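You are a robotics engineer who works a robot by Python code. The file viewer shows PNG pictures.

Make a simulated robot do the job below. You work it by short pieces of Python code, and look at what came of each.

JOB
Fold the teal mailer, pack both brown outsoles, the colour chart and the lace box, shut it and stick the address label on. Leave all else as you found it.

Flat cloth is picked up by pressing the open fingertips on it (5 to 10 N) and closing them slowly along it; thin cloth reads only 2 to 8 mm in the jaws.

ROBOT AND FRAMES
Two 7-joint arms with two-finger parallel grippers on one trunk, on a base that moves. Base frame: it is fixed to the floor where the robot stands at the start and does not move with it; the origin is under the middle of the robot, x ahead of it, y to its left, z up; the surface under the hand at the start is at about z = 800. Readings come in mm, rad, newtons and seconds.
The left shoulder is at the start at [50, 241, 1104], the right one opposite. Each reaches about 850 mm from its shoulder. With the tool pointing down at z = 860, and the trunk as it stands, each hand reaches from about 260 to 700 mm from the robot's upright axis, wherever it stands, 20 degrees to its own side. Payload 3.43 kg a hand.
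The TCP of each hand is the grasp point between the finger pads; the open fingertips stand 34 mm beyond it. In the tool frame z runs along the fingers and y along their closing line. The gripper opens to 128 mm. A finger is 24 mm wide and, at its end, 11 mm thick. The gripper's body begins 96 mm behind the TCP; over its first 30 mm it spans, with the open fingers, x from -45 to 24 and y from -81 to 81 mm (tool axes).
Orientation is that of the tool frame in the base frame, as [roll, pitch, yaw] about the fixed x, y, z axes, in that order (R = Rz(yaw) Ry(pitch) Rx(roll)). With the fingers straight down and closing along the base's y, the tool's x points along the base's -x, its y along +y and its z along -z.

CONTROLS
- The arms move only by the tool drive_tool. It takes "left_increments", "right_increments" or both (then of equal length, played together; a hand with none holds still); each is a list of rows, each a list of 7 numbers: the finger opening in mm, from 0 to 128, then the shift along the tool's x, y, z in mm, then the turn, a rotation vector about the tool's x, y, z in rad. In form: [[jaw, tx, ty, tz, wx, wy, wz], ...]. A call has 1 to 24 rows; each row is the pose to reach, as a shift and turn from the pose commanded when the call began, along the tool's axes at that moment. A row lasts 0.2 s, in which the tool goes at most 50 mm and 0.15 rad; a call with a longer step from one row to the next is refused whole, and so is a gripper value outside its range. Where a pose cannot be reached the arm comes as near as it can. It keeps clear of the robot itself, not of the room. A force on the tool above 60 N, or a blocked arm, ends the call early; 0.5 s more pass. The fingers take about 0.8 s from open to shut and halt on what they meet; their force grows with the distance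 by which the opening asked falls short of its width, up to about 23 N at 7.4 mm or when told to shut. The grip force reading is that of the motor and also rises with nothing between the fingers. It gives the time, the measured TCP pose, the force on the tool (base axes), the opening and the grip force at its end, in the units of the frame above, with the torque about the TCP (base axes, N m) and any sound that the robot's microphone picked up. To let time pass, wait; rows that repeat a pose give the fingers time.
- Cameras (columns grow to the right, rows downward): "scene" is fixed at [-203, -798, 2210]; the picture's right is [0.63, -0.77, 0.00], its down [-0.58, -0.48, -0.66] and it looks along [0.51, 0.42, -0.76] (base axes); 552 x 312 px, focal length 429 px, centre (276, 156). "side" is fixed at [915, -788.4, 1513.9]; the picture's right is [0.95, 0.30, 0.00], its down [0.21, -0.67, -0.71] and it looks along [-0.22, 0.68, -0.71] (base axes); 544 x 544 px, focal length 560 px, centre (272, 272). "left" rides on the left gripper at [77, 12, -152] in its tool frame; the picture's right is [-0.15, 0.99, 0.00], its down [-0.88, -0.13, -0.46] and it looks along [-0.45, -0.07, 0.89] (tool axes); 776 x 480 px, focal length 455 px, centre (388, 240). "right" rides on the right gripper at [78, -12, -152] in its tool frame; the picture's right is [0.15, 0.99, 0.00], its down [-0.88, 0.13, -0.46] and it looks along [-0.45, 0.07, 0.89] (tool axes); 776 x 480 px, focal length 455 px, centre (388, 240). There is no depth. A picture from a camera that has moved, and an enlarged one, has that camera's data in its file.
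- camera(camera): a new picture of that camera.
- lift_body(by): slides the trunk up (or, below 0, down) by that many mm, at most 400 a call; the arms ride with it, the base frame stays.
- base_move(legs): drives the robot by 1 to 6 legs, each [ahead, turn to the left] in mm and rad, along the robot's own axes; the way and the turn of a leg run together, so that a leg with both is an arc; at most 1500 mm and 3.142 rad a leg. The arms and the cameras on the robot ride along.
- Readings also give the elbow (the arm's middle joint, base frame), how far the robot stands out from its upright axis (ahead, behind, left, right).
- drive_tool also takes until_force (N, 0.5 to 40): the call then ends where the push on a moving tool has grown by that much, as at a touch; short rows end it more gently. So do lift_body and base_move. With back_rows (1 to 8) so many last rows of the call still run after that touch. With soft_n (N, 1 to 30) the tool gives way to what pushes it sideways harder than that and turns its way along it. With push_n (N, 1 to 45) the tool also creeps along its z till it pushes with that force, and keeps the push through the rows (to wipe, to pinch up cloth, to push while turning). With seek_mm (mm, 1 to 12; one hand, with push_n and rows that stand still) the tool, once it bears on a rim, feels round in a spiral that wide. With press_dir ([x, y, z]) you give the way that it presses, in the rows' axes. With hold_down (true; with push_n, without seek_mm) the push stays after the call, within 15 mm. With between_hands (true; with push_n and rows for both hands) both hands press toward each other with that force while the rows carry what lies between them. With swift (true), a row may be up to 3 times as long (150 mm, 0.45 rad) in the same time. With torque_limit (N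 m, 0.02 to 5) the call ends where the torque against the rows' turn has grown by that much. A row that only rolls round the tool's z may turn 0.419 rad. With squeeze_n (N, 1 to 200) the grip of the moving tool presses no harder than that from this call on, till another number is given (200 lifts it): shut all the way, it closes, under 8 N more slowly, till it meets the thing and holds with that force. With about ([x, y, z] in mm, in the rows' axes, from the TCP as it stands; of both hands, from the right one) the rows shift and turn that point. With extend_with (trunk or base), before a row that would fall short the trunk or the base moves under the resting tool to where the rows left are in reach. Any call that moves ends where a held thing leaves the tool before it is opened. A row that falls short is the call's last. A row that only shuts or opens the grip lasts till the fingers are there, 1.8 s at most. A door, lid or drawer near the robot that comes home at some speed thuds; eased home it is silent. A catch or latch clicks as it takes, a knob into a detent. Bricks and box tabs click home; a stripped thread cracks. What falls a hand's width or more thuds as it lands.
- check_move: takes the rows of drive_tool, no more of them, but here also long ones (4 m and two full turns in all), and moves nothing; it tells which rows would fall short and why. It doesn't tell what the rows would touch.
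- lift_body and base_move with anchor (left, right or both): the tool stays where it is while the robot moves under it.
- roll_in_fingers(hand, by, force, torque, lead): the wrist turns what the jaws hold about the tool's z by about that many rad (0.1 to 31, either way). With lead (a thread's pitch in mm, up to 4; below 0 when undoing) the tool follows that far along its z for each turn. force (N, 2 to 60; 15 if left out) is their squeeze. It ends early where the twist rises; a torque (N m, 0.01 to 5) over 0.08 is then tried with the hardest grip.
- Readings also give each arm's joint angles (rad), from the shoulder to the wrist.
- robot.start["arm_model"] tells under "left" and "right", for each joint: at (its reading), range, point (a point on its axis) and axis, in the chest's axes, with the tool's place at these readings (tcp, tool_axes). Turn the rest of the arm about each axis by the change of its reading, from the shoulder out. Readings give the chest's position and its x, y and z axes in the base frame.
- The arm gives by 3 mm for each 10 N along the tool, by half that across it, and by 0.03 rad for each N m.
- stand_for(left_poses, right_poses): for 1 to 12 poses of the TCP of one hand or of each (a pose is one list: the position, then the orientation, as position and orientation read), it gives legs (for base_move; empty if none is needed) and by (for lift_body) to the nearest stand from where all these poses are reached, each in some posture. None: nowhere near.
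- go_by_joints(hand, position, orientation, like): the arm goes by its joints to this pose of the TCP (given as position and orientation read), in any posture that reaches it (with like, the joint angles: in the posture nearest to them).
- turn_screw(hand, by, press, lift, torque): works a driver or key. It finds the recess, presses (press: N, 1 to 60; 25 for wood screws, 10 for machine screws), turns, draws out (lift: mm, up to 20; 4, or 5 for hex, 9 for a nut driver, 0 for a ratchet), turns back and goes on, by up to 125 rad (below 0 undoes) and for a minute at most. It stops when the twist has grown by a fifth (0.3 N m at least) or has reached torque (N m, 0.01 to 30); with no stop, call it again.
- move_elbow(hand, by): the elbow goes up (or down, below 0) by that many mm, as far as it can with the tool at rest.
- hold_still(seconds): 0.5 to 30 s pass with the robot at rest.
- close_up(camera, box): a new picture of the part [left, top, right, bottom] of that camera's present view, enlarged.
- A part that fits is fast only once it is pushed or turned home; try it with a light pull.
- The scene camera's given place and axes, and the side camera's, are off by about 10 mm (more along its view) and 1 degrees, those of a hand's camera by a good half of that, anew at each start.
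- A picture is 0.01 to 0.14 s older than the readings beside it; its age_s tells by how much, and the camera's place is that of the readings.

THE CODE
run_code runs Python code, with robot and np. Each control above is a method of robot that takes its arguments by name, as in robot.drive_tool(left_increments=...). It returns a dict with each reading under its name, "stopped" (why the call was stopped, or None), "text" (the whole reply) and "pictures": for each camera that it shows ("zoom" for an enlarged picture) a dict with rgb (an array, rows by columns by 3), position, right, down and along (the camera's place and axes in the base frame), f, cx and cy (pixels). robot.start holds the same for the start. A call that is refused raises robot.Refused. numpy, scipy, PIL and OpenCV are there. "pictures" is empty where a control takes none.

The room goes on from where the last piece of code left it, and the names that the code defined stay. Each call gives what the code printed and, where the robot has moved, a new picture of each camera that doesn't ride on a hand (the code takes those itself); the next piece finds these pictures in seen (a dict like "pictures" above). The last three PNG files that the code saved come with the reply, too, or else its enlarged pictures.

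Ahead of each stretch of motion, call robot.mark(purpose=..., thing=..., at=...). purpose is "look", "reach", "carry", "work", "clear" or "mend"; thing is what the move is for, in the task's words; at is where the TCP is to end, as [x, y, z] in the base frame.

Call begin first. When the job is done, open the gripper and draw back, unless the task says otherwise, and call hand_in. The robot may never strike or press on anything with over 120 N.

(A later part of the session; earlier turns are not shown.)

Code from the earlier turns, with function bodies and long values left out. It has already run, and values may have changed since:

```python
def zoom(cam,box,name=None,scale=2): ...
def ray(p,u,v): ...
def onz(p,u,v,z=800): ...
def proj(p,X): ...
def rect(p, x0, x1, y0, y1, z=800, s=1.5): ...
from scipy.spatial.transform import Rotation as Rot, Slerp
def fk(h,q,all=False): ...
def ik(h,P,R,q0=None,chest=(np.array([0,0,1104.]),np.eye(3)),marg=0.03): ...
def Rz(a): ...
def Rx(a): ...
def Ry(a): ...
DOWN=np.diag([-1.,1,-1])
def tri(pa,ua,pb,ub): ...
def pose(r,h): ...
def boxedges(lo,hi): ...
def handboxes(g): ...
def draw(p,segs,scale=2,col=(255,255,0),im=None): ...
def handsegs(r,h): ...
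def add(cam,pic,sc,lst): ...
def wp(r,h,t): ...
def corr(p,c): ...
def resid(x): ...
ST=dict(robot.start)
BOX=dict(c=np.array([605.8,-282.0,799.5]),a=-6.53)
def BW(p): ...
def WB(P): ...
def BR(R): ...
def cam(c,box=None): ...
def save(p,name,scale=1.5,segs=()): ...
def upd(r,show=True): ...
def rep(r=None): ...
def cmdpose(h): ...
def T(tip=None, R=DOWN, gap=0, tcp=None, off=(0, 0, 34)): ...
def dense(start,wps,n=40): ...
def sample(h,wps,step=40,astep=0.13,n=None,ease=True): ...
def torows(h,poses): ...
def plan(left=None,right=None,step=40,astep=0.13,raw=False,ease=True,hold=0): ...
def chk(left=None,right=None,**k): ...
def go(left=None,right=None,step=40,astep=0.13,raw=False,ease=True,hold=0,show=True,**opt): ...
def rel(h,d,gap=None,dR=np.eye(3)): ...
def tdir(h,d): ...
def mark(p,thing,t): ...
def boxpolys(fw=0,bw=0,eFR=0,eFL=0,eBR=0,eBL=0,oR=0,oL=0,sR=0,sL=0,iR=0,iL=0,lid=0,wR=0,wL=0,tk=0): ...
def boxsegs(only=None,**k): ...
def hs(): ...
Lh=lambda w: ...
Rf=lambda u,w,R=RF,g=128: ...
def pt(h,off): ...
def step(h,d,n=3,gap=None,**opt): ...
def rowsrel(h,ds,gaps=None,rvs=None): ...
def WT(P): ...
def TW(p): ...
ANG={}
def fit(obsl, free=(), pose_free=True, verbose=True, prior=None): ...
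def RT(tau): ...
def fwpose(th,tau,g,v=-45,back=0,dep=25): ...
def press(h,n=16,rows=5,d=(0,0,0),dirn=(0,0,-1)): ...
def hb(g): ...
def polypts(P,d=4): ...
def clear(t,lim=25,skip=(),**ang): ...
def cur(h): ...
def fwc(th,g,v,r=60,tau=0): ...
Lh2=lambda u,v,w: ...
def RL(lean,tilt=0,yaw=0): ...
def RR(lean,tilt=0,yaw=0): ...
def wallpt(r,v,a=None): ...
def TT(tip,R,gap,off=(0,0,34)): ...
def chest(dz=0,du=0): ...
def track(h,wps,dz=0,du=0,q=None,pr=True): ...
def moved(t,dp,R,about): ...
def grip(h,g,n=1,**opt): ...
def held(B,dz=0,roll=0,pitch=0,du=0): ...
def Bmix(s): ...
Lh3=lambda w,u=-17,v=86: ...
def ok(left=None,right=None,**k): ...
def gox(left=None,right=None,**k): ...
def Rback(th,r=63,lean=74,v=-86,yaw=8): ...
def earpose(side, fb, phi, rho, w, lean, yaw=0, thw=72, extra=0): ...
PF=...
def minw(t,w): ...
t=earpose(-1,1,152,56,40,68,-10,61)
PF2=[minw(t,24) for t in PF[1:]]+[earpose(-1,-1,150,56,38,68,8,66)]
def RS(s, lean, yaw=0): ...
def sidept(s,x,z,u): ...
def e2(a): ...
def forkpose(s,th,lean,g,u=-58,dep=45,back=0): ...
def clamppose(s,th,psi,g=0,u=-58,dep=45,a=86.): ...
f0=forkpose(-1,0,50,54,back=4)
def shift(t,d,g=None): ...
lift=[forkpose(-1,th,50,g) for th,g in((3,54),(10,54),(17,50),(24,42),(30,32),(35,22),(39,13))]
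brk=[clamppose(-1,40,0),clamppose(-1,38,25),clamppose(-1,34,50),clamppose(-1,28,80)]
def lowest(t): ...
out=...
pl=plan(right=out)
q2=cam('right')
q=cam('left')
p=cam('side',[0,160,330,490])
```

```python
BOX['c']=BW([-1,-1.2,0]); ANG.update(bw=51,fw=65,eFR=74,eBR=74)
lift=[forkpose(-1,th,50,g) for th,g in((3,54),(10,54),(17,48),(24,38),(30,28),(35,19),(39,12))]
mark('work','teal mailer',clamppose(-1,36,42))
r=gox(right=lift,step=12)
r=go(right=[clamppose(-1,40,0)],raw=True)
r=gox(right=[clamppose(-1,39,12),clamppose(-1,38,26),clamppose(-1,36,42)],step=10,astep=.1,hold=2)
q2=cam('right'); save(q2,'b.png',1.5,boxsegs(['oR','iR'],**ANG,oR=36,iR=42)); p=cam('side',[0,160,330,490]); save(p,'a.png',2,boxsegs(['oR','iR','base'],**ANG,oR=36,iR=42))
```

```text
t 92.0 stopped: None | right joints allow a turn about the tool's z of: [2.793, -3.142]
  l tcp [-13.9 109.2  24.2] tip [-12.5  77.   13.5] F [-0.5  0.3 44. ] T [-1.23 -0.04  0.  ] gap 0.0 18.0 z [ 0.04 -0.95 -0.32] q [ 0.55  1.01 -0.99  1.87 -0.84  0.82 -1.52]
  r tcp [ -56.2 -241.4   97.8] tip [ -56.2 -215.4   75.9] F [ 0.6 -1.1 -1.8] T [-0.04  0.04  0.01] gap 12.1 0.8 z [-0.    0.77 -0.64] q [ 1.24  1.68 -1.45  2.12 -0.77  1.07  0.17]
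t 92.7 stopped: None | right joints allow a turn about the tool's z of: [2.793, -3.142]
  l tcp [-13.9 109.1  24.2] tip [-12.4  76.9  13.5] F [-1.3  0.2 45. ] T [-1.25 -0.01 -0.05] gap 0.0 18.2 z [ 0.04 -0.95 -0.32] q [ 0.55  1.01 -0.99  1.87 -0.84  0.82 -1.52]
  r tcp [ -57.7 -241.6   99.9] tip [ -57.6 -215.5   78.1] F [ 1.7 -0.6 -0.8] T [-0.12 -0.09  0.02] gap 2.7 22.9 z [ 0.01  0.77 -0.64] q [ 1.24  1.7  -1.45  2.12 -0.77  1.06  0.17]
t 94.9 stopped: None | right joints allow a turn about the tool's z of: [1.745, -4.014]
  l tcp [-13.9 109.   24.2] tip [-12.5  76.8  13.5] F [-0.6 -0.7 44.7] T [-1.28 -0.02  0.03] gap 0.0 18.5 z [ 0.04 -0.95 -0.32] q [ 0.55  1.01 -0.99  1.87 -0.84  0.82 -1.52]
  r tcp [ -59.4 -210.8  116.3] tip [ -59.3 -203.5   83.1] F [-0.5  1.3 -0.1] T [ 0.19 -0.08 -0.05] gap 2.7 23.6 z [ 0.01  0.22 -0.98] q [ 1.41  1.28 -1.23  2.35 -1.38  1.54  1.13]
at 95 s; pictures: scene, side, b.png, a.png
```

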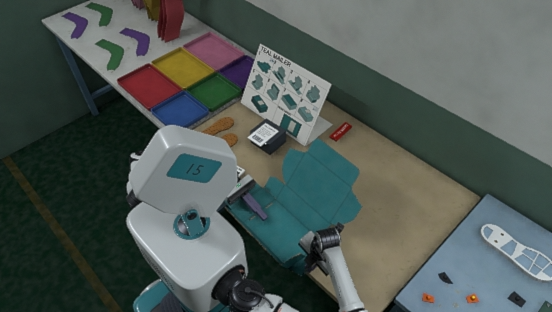

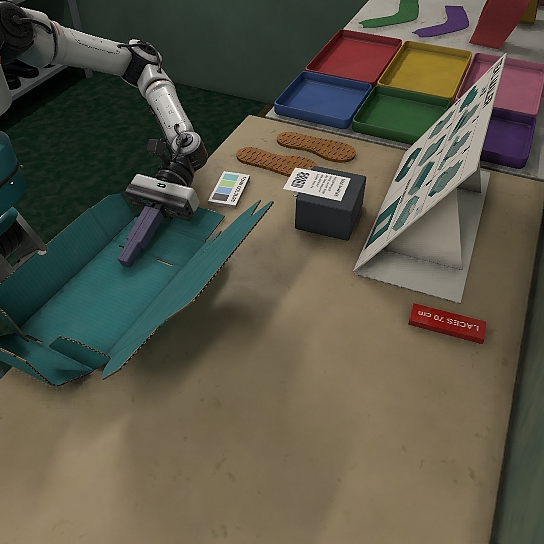

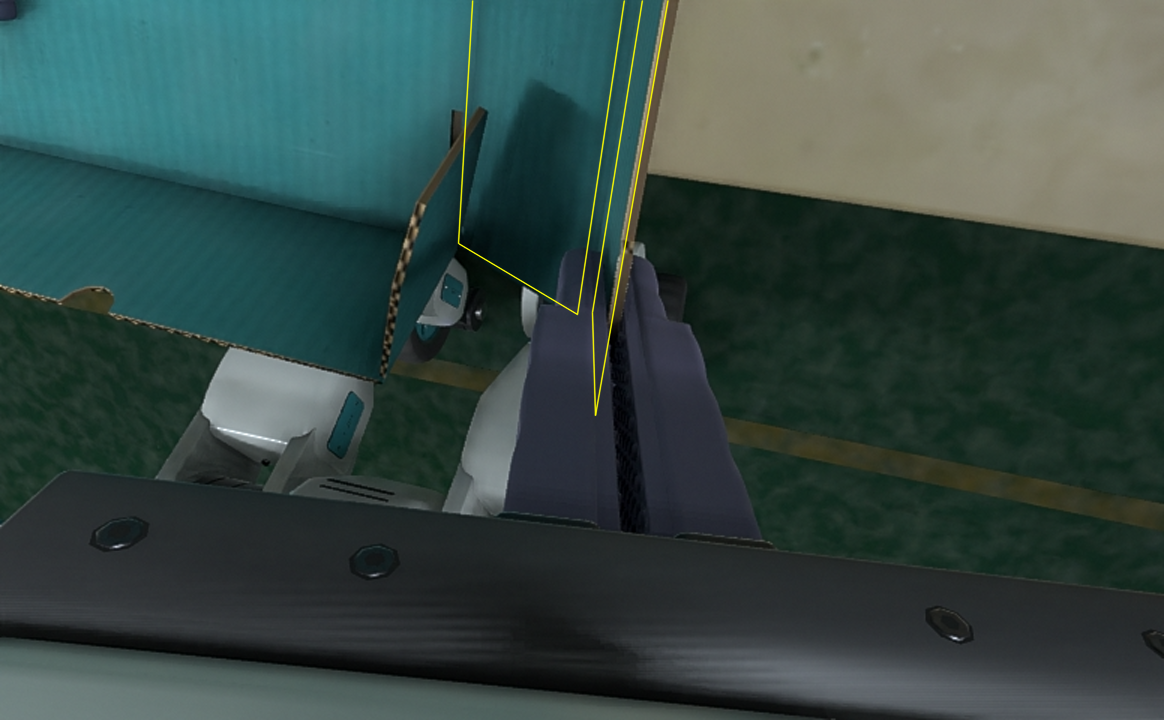

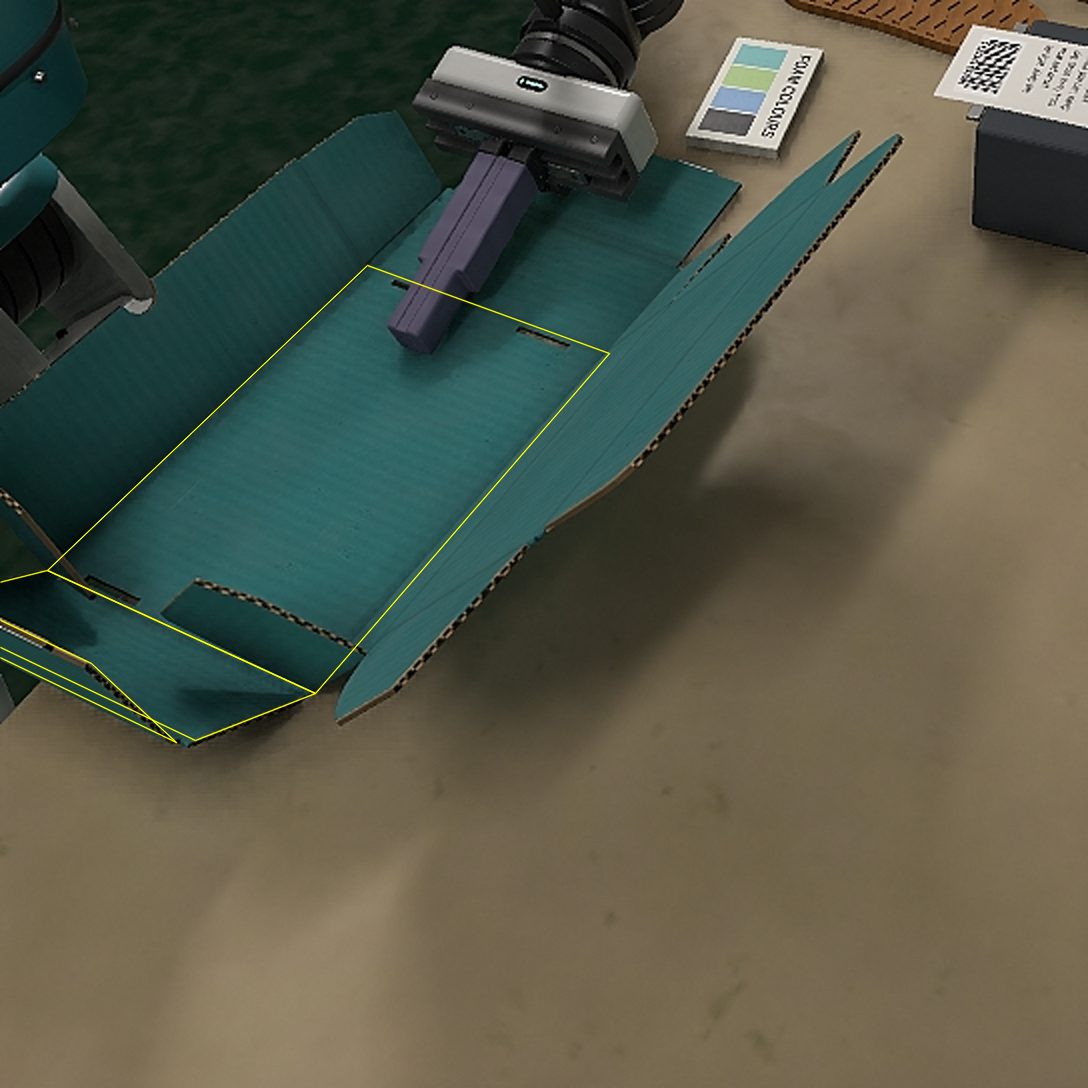

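```python
p=cam('side',[20,330,110,420]); save(p,'a.png',2)
save(p,'b.png',2,boxsegs(['oR','iR'],**ANG,oR=36,sR=21,iR=21))
```

```text
at 95 s; pictures: a.png, b.png
```

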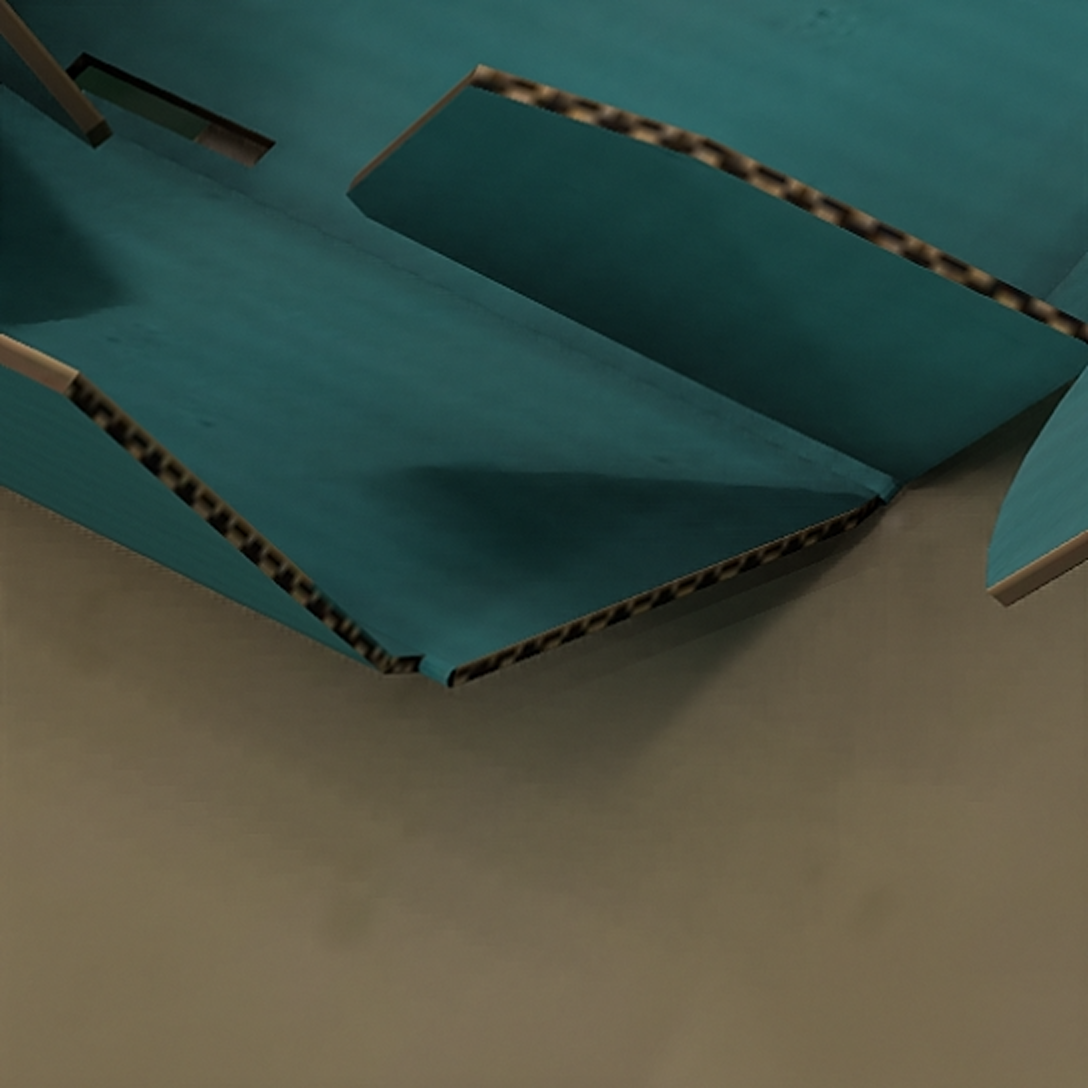

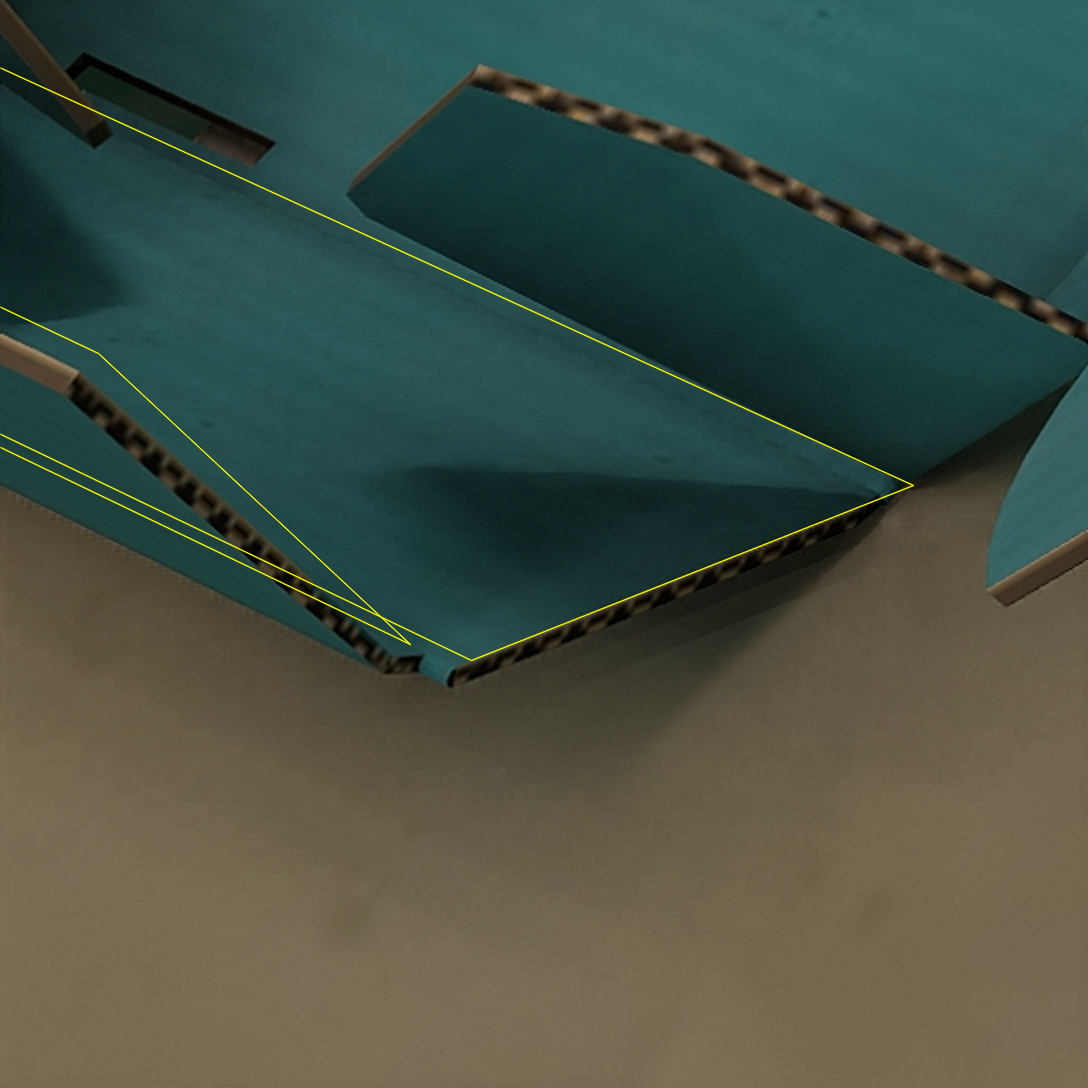

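```python
BOX['c']=BW([-1.5,-2,0])
Pr,Rr=pose(ST,'right'); e=WB(Pr)-WB(clamppose(-1,36,42)[0]); print('offset',e)
def CP(th,psi): 
    t=clamppose(-1,th,psi,a=85.); return t
# express the present grip relative to the nominal clamp pose
t0=CP(36,42); dloc=t0[1].T@(Pr-t0[0]); print(dloc)
def CPg(th,psi): t=CP(th,psi); return (t[0]+t[1]@(dloc*[1,0.3,1]),t[1],0)
for end in (30,22,14):
    path=[CPg(33,58),CPg(29,74),CPg(25,90),CPg(40,72),CPg(58,54),CPg(75,(end+90+112)/2-75),CPg(90,end)]
    chk(right=path,step=14,astep=.1)
q_=track('right',path)
```

```text
offset [0.05 0.35 0.18]
[0.05 0.29 0.15]
15 rows: every row is in reach
15 rows: every row is in reach
14 rows: every row is in reach
   r err 0.0 q [ 1.5   1.03 -1.31  2.34 -1.46  1.76  1.37] elbow [-319. -463.  298.]
   r err 0.0 q [ 1.54  0.81 -1.42  2.3  -1.5   1.91  1.54] elbow [-268. -417.  302.]
   r err 0.0 q [ 1.62  0.6  -1.6   2.21 -1.49  1.98  1.67] elbow [-230. -365.  319.]
   r err 0.0 q [ 1.66  0.61 -1.55  2.21 -1.43  1.97  1.66] elbow [-232. -367.  329.]
   r err 0.0 q [ 1.7   0.54 -1.53  2.16 -1.37  1.98  1.69] elbow [-223. -347.  343.]
   r err 0.0 q [ 1.72  0.52 -1.48  2.14 -1.34  1.95  1.69] elbow [-222. -343.  348.]
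   r err 0.0 q [ 1.71  0.51 -1.45  2.13 -1.33  1.91  1.69] elbow [-220. -341.  348.]
at 95 s; pictures: scene, side
```

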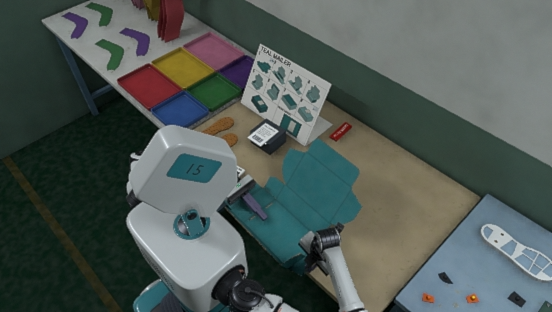

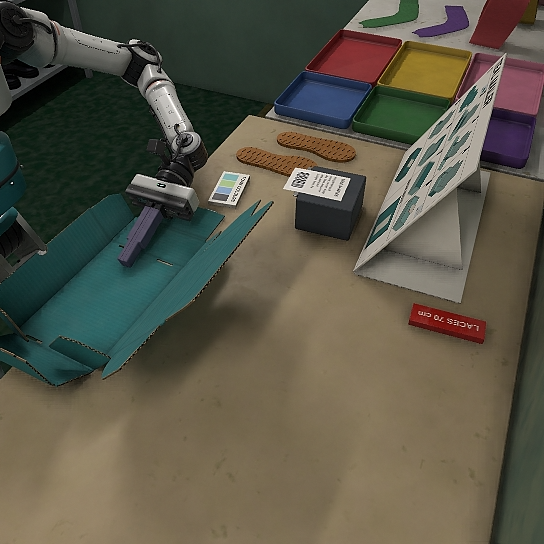

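```python
path=[CPg(33,58),CPg(29,74),CPg(25,90)]
mark('work','teal mailer',CPg(84,34))
r=gox(right=path,step=12,astep=.1)
path=[CPg(40,76),CPg(58,60),CPg(75,44),CPg(91,30),CPg(84,34)]
r=gox(right=path,step=14,astep=.1,hold=1)
q2=cam('right'); save(q2,'b.png',1.5,boxsegs(['oR','iR'],**ANG,oR=84,sR=5,iR=29)); p=cam('side',[0,160,330,490]); save(p,'a.png',2,boxsegs(['oR','iR','base'],**ANG,oR=84,sR=5,iR=29))
```

```text
t 96.8 stopped: None | right joints allow a turn about the tool's z of: [1.396, -4.538]
  l tcp [-12.3 111.2  24.2] tip [-10.8  78.9  13.4] F [ 0.6  0.6 44.6] T [-1.27 -0.08  0.03] gap 0.0 17.9 z [ 0.04 -0.95 -0.32] q [ 0.56  1.01 -0.99  1.87 -0.84  0.82 -1.52]
  r tcp [ -57.3 -174.4   97.4] tip [ -57.1 -189.1   66.7] F [1.6 0.5 0.8] T [ 0.13 -0.3   0.04] gap 2.7 23.0 z [ 0.01 -0.43 -0.9 ] q [ 1.78  0.57 -1.77  2.2  -1.43  1.85  1.65]
t 99.3 stopped: None | right joints allow a turn about the tool's z of: [1.92, -4.712]
  l tcp [-12.5 111.   24.2] tip [-11.   78.8  13.4] F [ 0.2 -0.2 43.8] T [-1.25 -0.07  0.01] gap 0.0 17.9 z [ 0.04 -0.95 -0.32] q [ 0.55  1.01 -0.99  1.87 -0.84  0.82 -1.52]
  r tcp [ -58.1 -103.3  143.3] tip [ -58.3 -119.3  113.3] F [ 3.8 -1.3 -3.1] T [ 0.05 -0.1  -0.24] gap 2.7 23.7 z [-0.01 -0.47 -0.88] q [ 2.05  0.26 -1.87  2.   -1.15  1.74  1.66]
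at 99 s; pictures: scene, side, b.png, a.png
```

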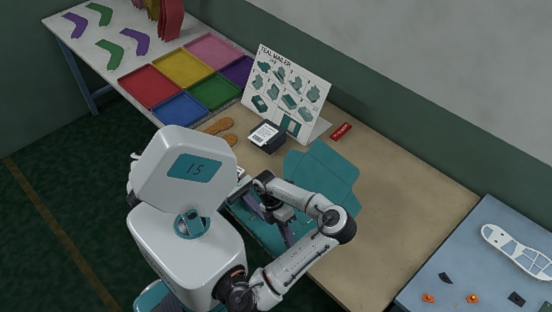

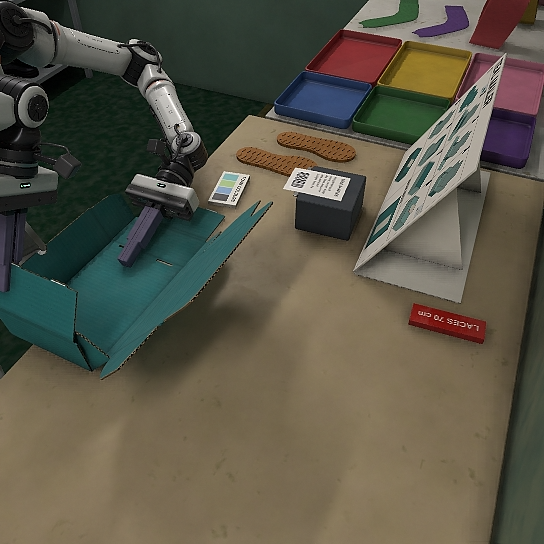

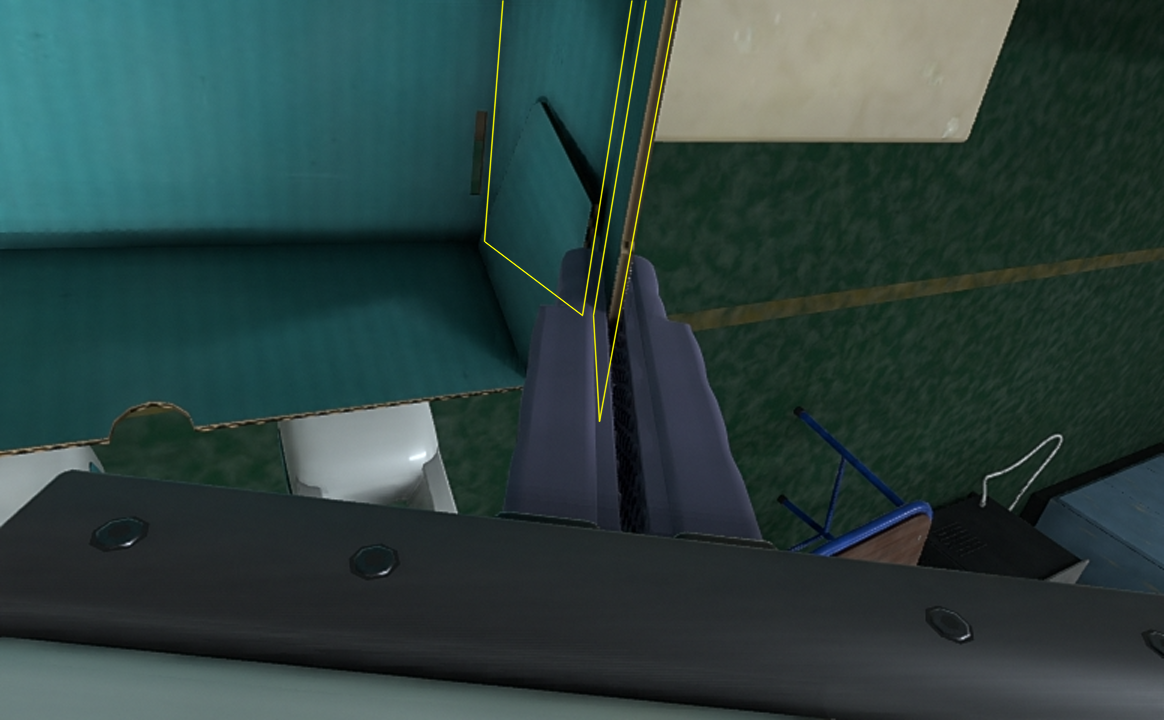

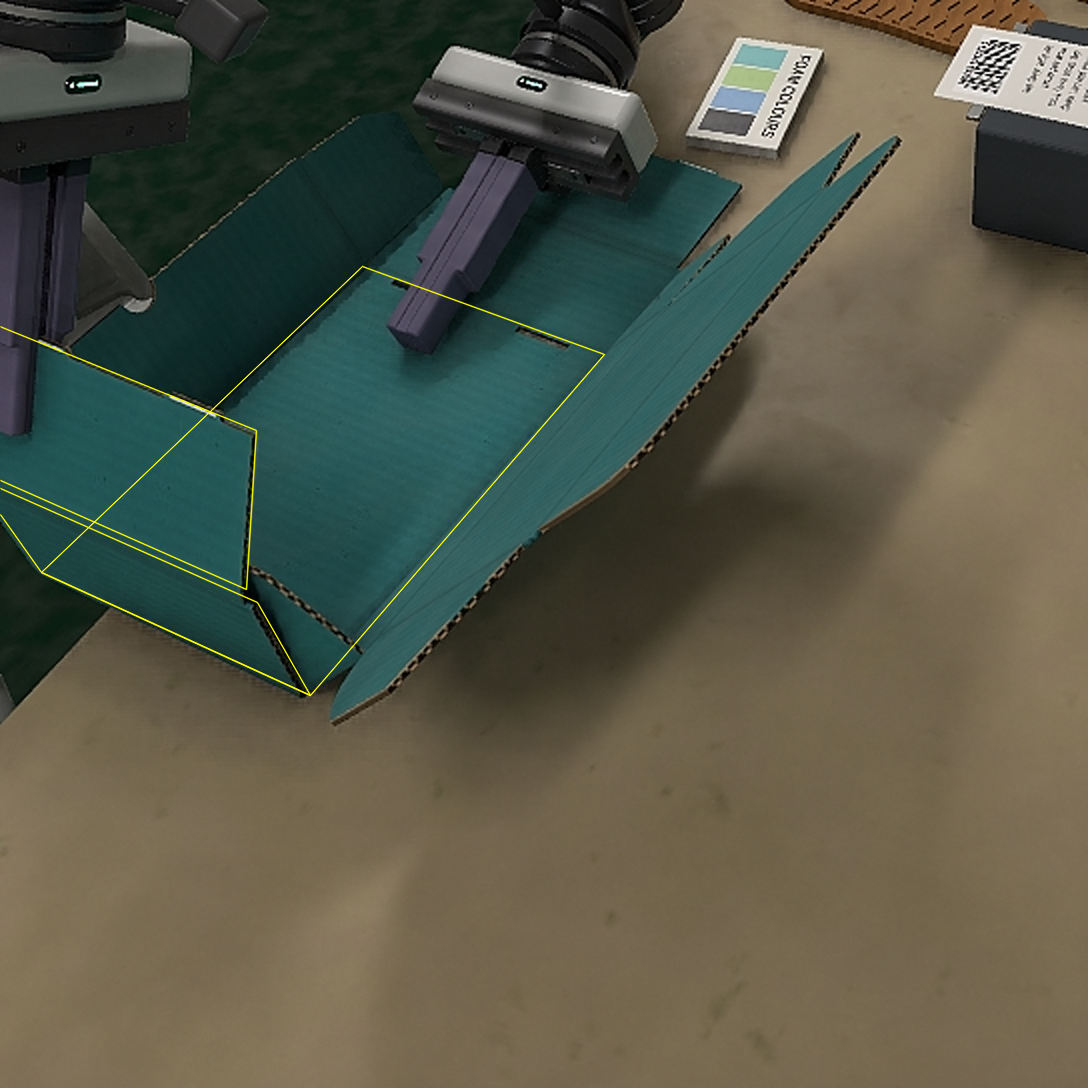

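```python
ANG.update(oR=84,sR=5,iR=29,eFR=85,eBR=85)
fit([(p,2,[((740,186),'iL',2),((255,432),'iR',2),((394,113),'eFL',3),((357,119),'eFL',4),((308,694),'base',1)])],free=['fw'])
PFL=[earpose(1,-1,ph,rho,w,l,y,th) for ph,rho,w,l,y,th in((10,60,26,70,-5,78),(30,60,28,69,-4,82),(50,58,32,68,-3,80),(70,56,36,68,0,76),(90,56,40,68,2,73),(110,56,40,68,4,70),(125,56,39,68,5,67),(138,56,38,68,6,65),(148,56,38,68,8,63))]
PFL=[minw(t,24) for t in PFL]
o1=[T([-12,110,62],RL(69),0),T([-25,200,62],RL(70),0),T([-70,232,58],RL(70,0,4),0)]
o2=[T([-110,228,32],RL(70,0,6),0),T([-123,212,25],RL(70,0,6),0),T([-122,186,24],RL(70,0,6),0)]
for t in o1+o2: print(WB(t[0]+34*t[1][:,2]).round(0),clear(t,10),lowest(t))
mark('reach','teal mailer',o2[-1])
r=gox(left=o1,step=36)
r=gox(left=o2,step=26)
save(cam('left'),'c.png',1.5,boxsegs(**ANG))
```

```text
box [ 444.42 -254.93  800.  ] -9.13 table frame [-163.41    8.54    0.  ] -2.6 {'fw': 64.5, 'bw': 51.0, 'eBR': 85.0, 'eFR': 85.0, 'oR': 84.0, 'sR': 5.0, 'iR': 29.0} res 1.3 0.57
[-12. 110.  62.] [] {}
[-25. 200.  62.] [] {}
[-70. 232.  58.] [] {}
[-110.  228.   32.] [] {}
[-123.  212.   25.] [] {}
[-122.  186.   24.] [(9.7, 'eFL', 'f2')] {}
t 101.2 stopped: None | left joints allow a turn about the tool's z of: [1.047, -4.712]
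  l tcp [-75.1 264.2  64.8] tip [-73.2 233.1  51.1] F [ 0.5  0.5 -0.1] T [0.02 0.   0.  ] gap 0.0 17.7 z [ 0.06 -0.91 -0.4 ] q [ 0.4   1.55 -0.88  1.94 -0.45  1.03 -1.82]
  r tcp [ -57.3 -102.9  143.2] tip [ -57.6 -118.8  113.2] F [ 0.1 -0.7 -0.6] T [-0.    0.03 -0.04] gap 2.7 22.6 z [-0.01 -0.47 -0.88] q [ 2.05  0.27 -1.86  2.   -1.15  1.74  1.65]
t 102.6 stopped: None | left joints allow a turn about the tool's z of: [0.873, -5.061]
  l tcp [-124.8  219.7   36.3] tip [-121.2  187.9   24.7] F [ 0.1  3.1 -0.1] T [-0.01  0.03 -0.02] gap 0.0 18.3 z [ 0.1  -0.93 -0.34] q [ 0.27  1.6  -1.01  2.11 -0.29  0.8  -2.12]
  r tcp [ -57.7 -103.   143.7] tip [ -57.6 -119.1  113.8] F [-0.  -2.2  1.9] T [-0.2  -0.28  0.18] gap 2.7 23.0 z [ 0.   -0.47 -0.88] q [ 2.05  0.26 -1.86  2.01 -1.16  1.74  1.65]
at 103 s; pictures: scene, side, c.png
```

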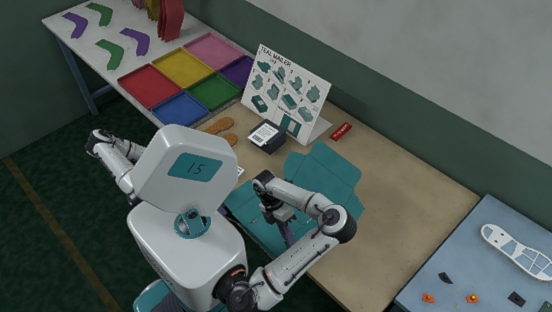

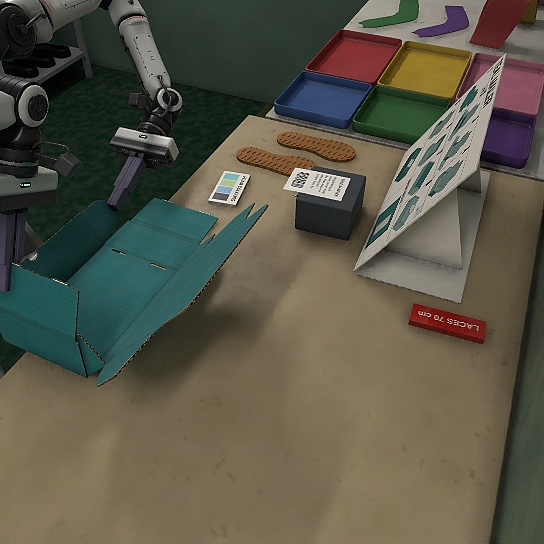

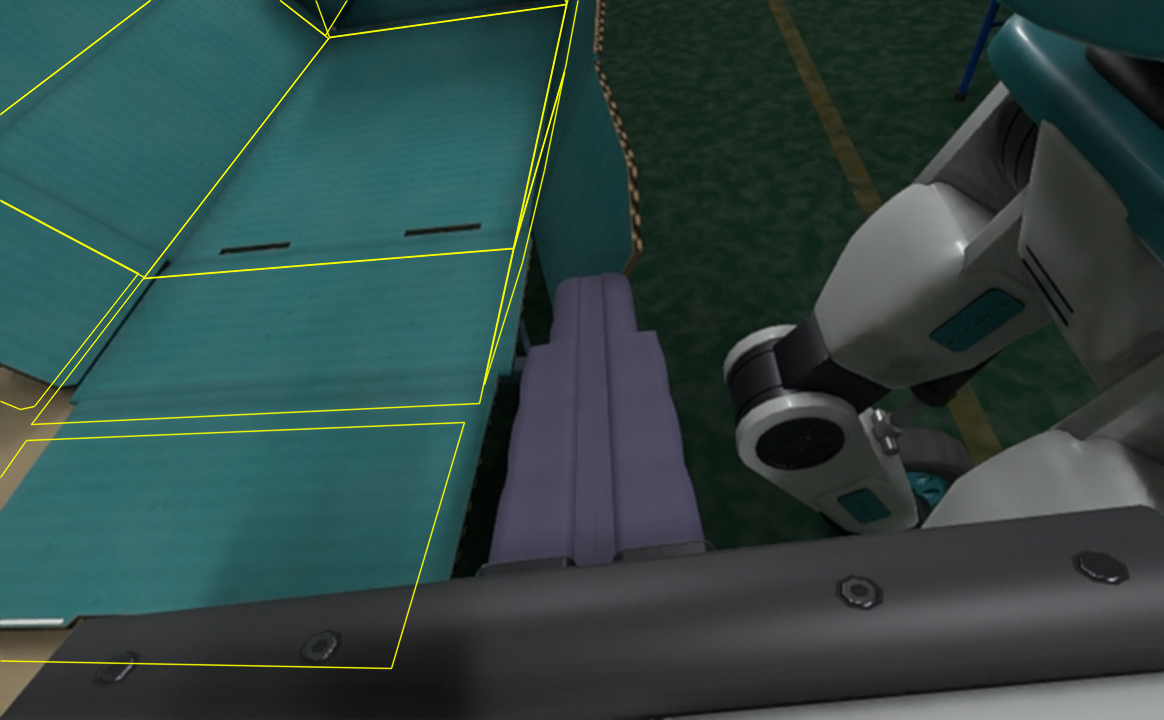

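```python
t=T([-124,212,25],RL(70,0,6),0)
mark('mend','teal mailer',t)
r=gox(left=[t],step=14)
q=cam('left'); save(q,'c.png',1.5); p=cam('side',[0,160,330,490]); save(p,'a.png',2)
```

```text
t 103.5 stopped: None | left joints allow a turn about the tool's z of: [0.873, -6.109]
  l tcp [-126.9  243.7   35.8] tip [-123.6  211.9   24.2] F [ 0.  -0.1 -0.5] T [ 0.01 -0.04 -0.03] gap 0.0 18.2 z [ 0.1  -0.94 -0.34] q [ 0.27  1.64 -1.02  2.05 -0.25  0.89 -2.17]
  r tcp [ -57.8 -102.4  143.2] tip [ -58.1 -118.3  113.1] F [ 0.2 -0.8 -0.9] T [ 0.03  0.05 -0.02] gap 2.7 22.9 z [-0.01 -0.47 -0.89] q [ 2.05  0.27 -1.86  2.   -1.15  1.74  1.65]
at 104 s; pictures: scene, side, c.png, a.png
```

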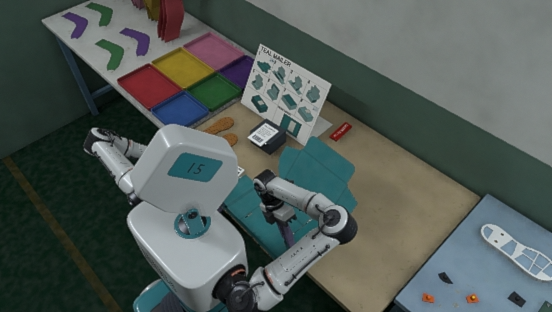

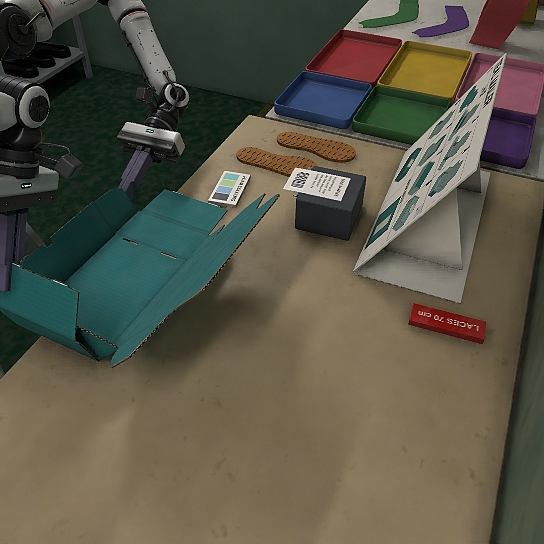

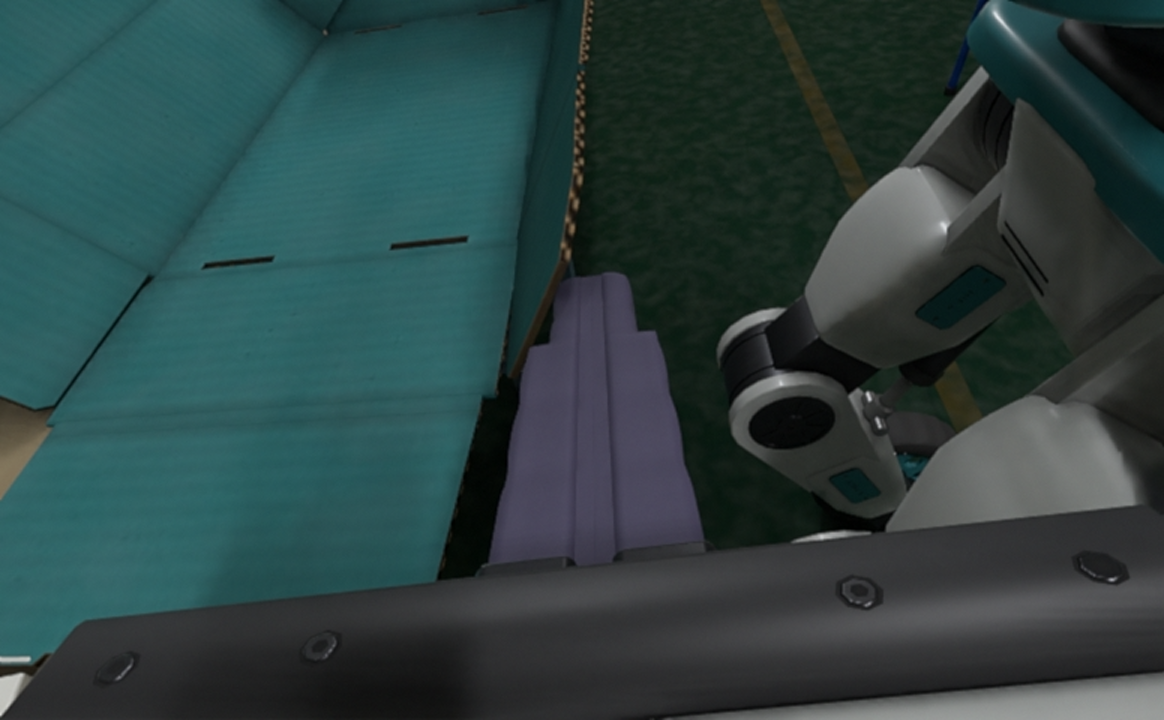

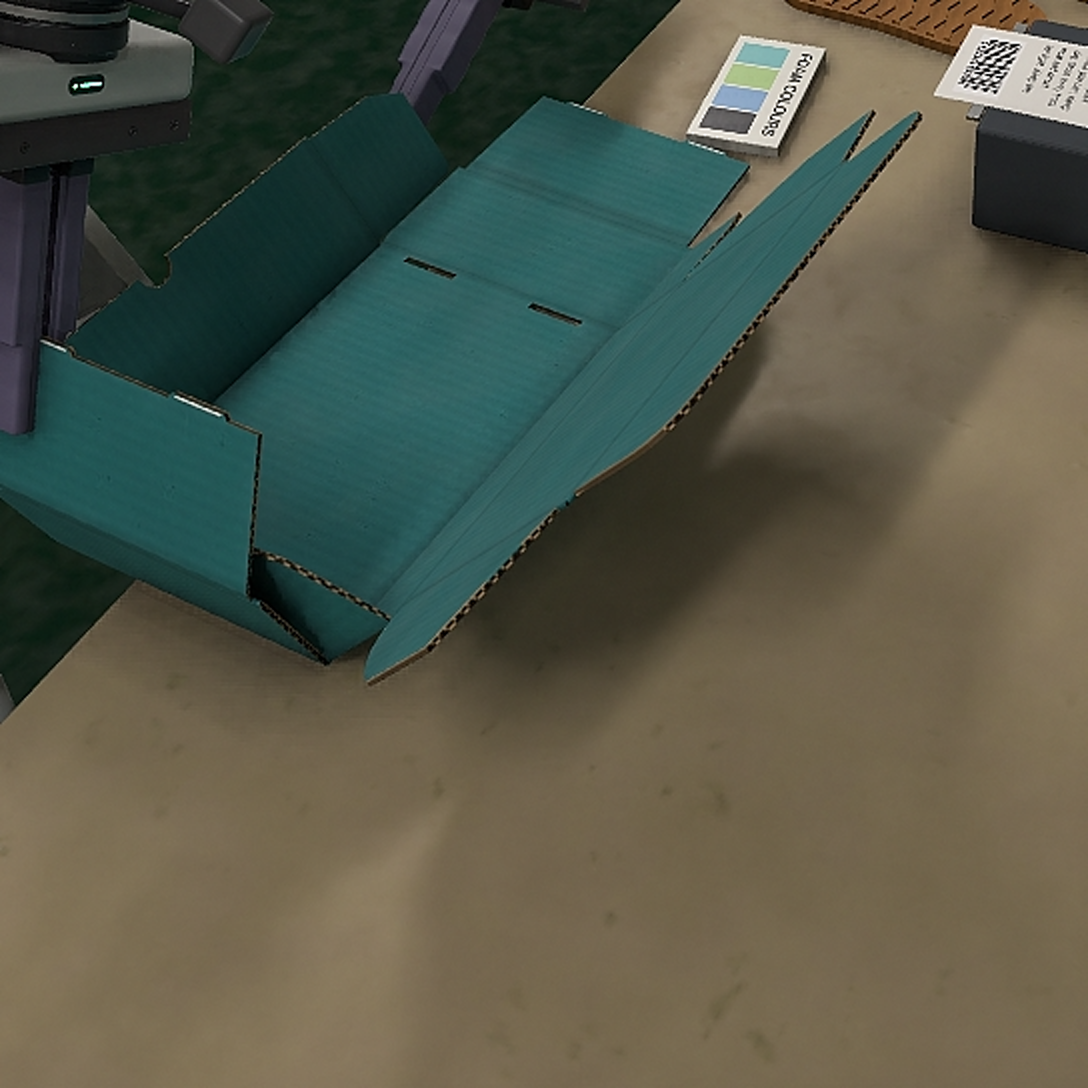

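```python
fit([(p,2,[((748,169),'iL',2),((543,97),'iL',1),((405,94),'eFL',3),((366,97),'eFL',4),((461,167),'oL',1),((386,241),'base',3),((873,111),'wL',4)]),(q,1.5,[((152,276),'base',2),((50,426),'oL',2),((495,397),'oL',1),((566,260),'eFL',3)])],free=['fw','bw'])
for n,a,b in(('BR',(328,660),(325,33)),):
    X,e=tri(p,(a[0]/2,a[1]/2),q,(b[0]/1.5,b[1]/1.5)); print(n,WB(X),round(e,1))
print(pt('left',(0,0,34)),pt('right',(0,0,34)))
ANG.update(oR=68,sR=5,iR=45,eFR=78,eBR=78)
save(p,'a.png',2,boxsegs(**ANG));save(q,'c.png',1.5,boxsegs(**ANG))
```

```text
box [ 442.56 -233.15  800.  ] -9.11 table frame [-167.73   29.97    0.  ] -2.58 {'fw': 58.8, 'bw': 50.0, 'eBR': 85.0, 'eFR': 85.0, 'oR': 84.0, 'sR': 5.0, 'iR': 29.0} res 3.1 1.09
BR [  85.49 -128.38    4.71] 1.6
[-118.29  190.72   24.18] [ -52.9  -139.47  113.12]
at 104 s; pictures: a.png, c.png
```

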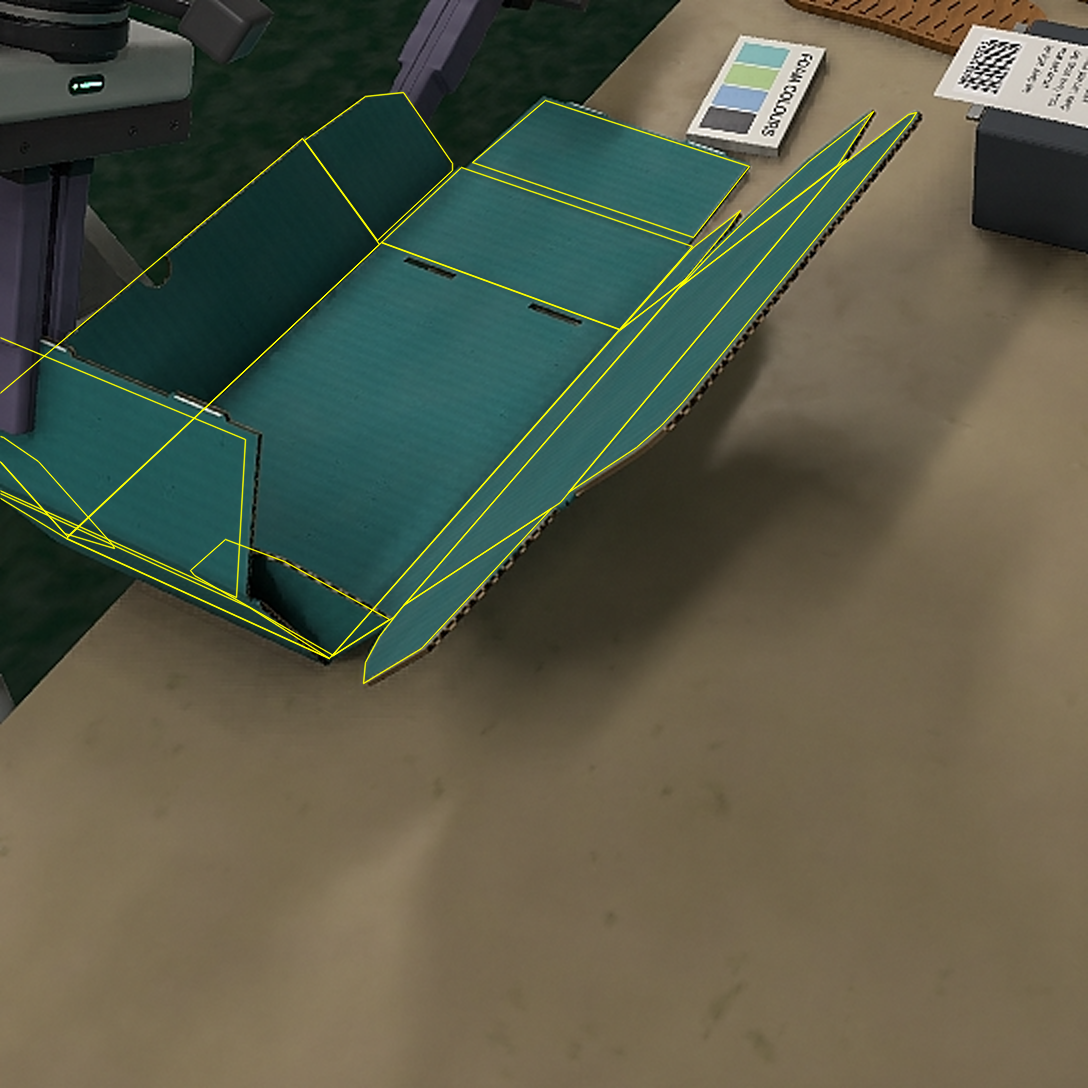

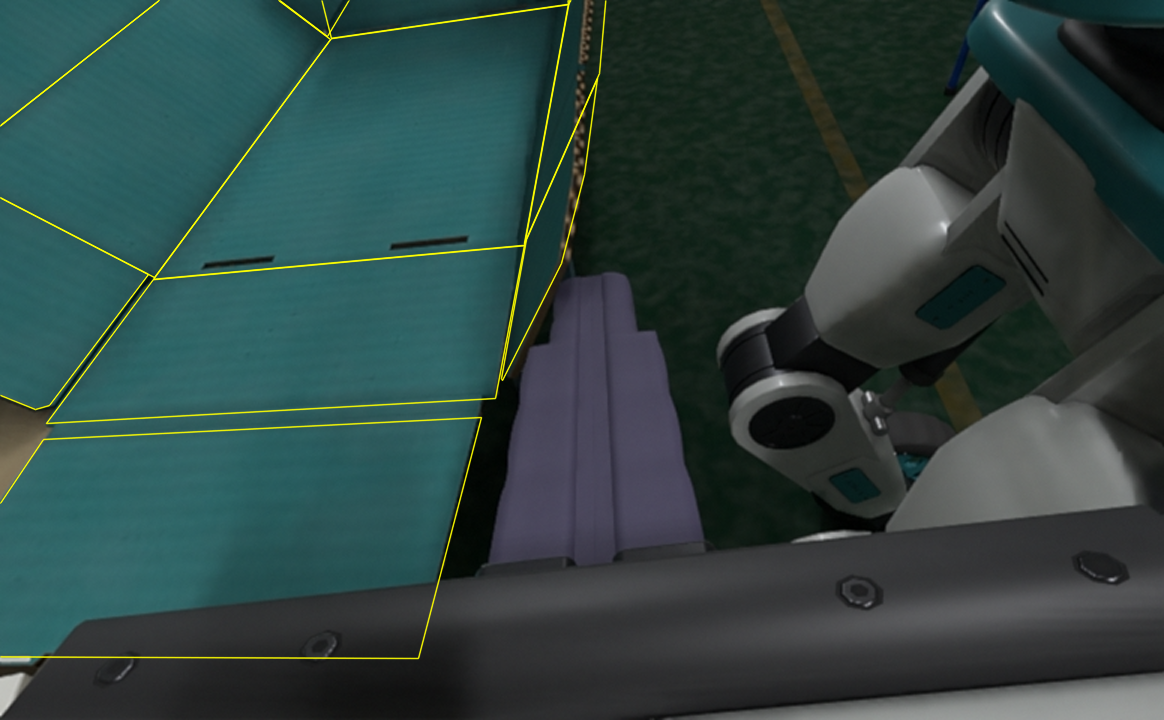

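```python
BOX['c']=BW([2,0,0]); ANG['fw']=61
PFL=[shift(earpose(1,-1,ph,rho,w,l,y,th),[0,dv,0]) for ph,rho,w,l,y,th,dv in((10,60,26,70,-5,76,0),(30,60,28,69,-4,80,-3),(50,58,32,68,-3,78,-8),(70,55,37,68,0,74,-16),(90,52,42,68,2,70,-24),(105,52,43,68,4,68,-26))]
PFL=[minw(t,25) for t in PFL]
print([WB(t[0]+34*t[1][:,2]).round(0) for t in PFL])
mark('work','teal mailer',PFL[-1])
r=gox(left=PFL,step=14)
q=cam('left'); save(q,'c.png',1.5,boxsegs(['base','front'],**ANG)); p=cam('side',[0,160,330,490]); save(p,'a.png',2,boxsegs(['base','front'],**ANG))
```

```text
[array([-93., 187.,  25.]), array([-69., 181.,  26.]), array([-52., 164.,  30.]), array([-42., 137.,  36.]), array([-42., 107.,  42.]), array([-43.,  92.,  44.])]
t 106.2 stopped: None | left joints allow a turn about the tool's z of: [1.745, -5.236]
  l tcp [-40.9 122.4  57.4] tip [-43.3  91.   44.6] F [-0.   0.7 -0.3] T [0.01 0.02 0.02] gap 0.0 18.2 z [-0.07 -0.92 -0.38] q [ 0.65  1.15 -1.    1.94 -0.79  0.97 -1.48]
  r tcp [ -54.5 -123.8  143.4] tip [ -54.7 -139.8  113.4] F [-0.8 -0.9  0.3] T [-0.1  -0.07 -0.07] gap 2.7 22.8 z [-0.01 -0.47 -0.88] q [ 2.05  0.27 -1.86  2.   -1.15  1.74  1.65]
at 106 s; pictures: scene, side, c.png, a.png
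```

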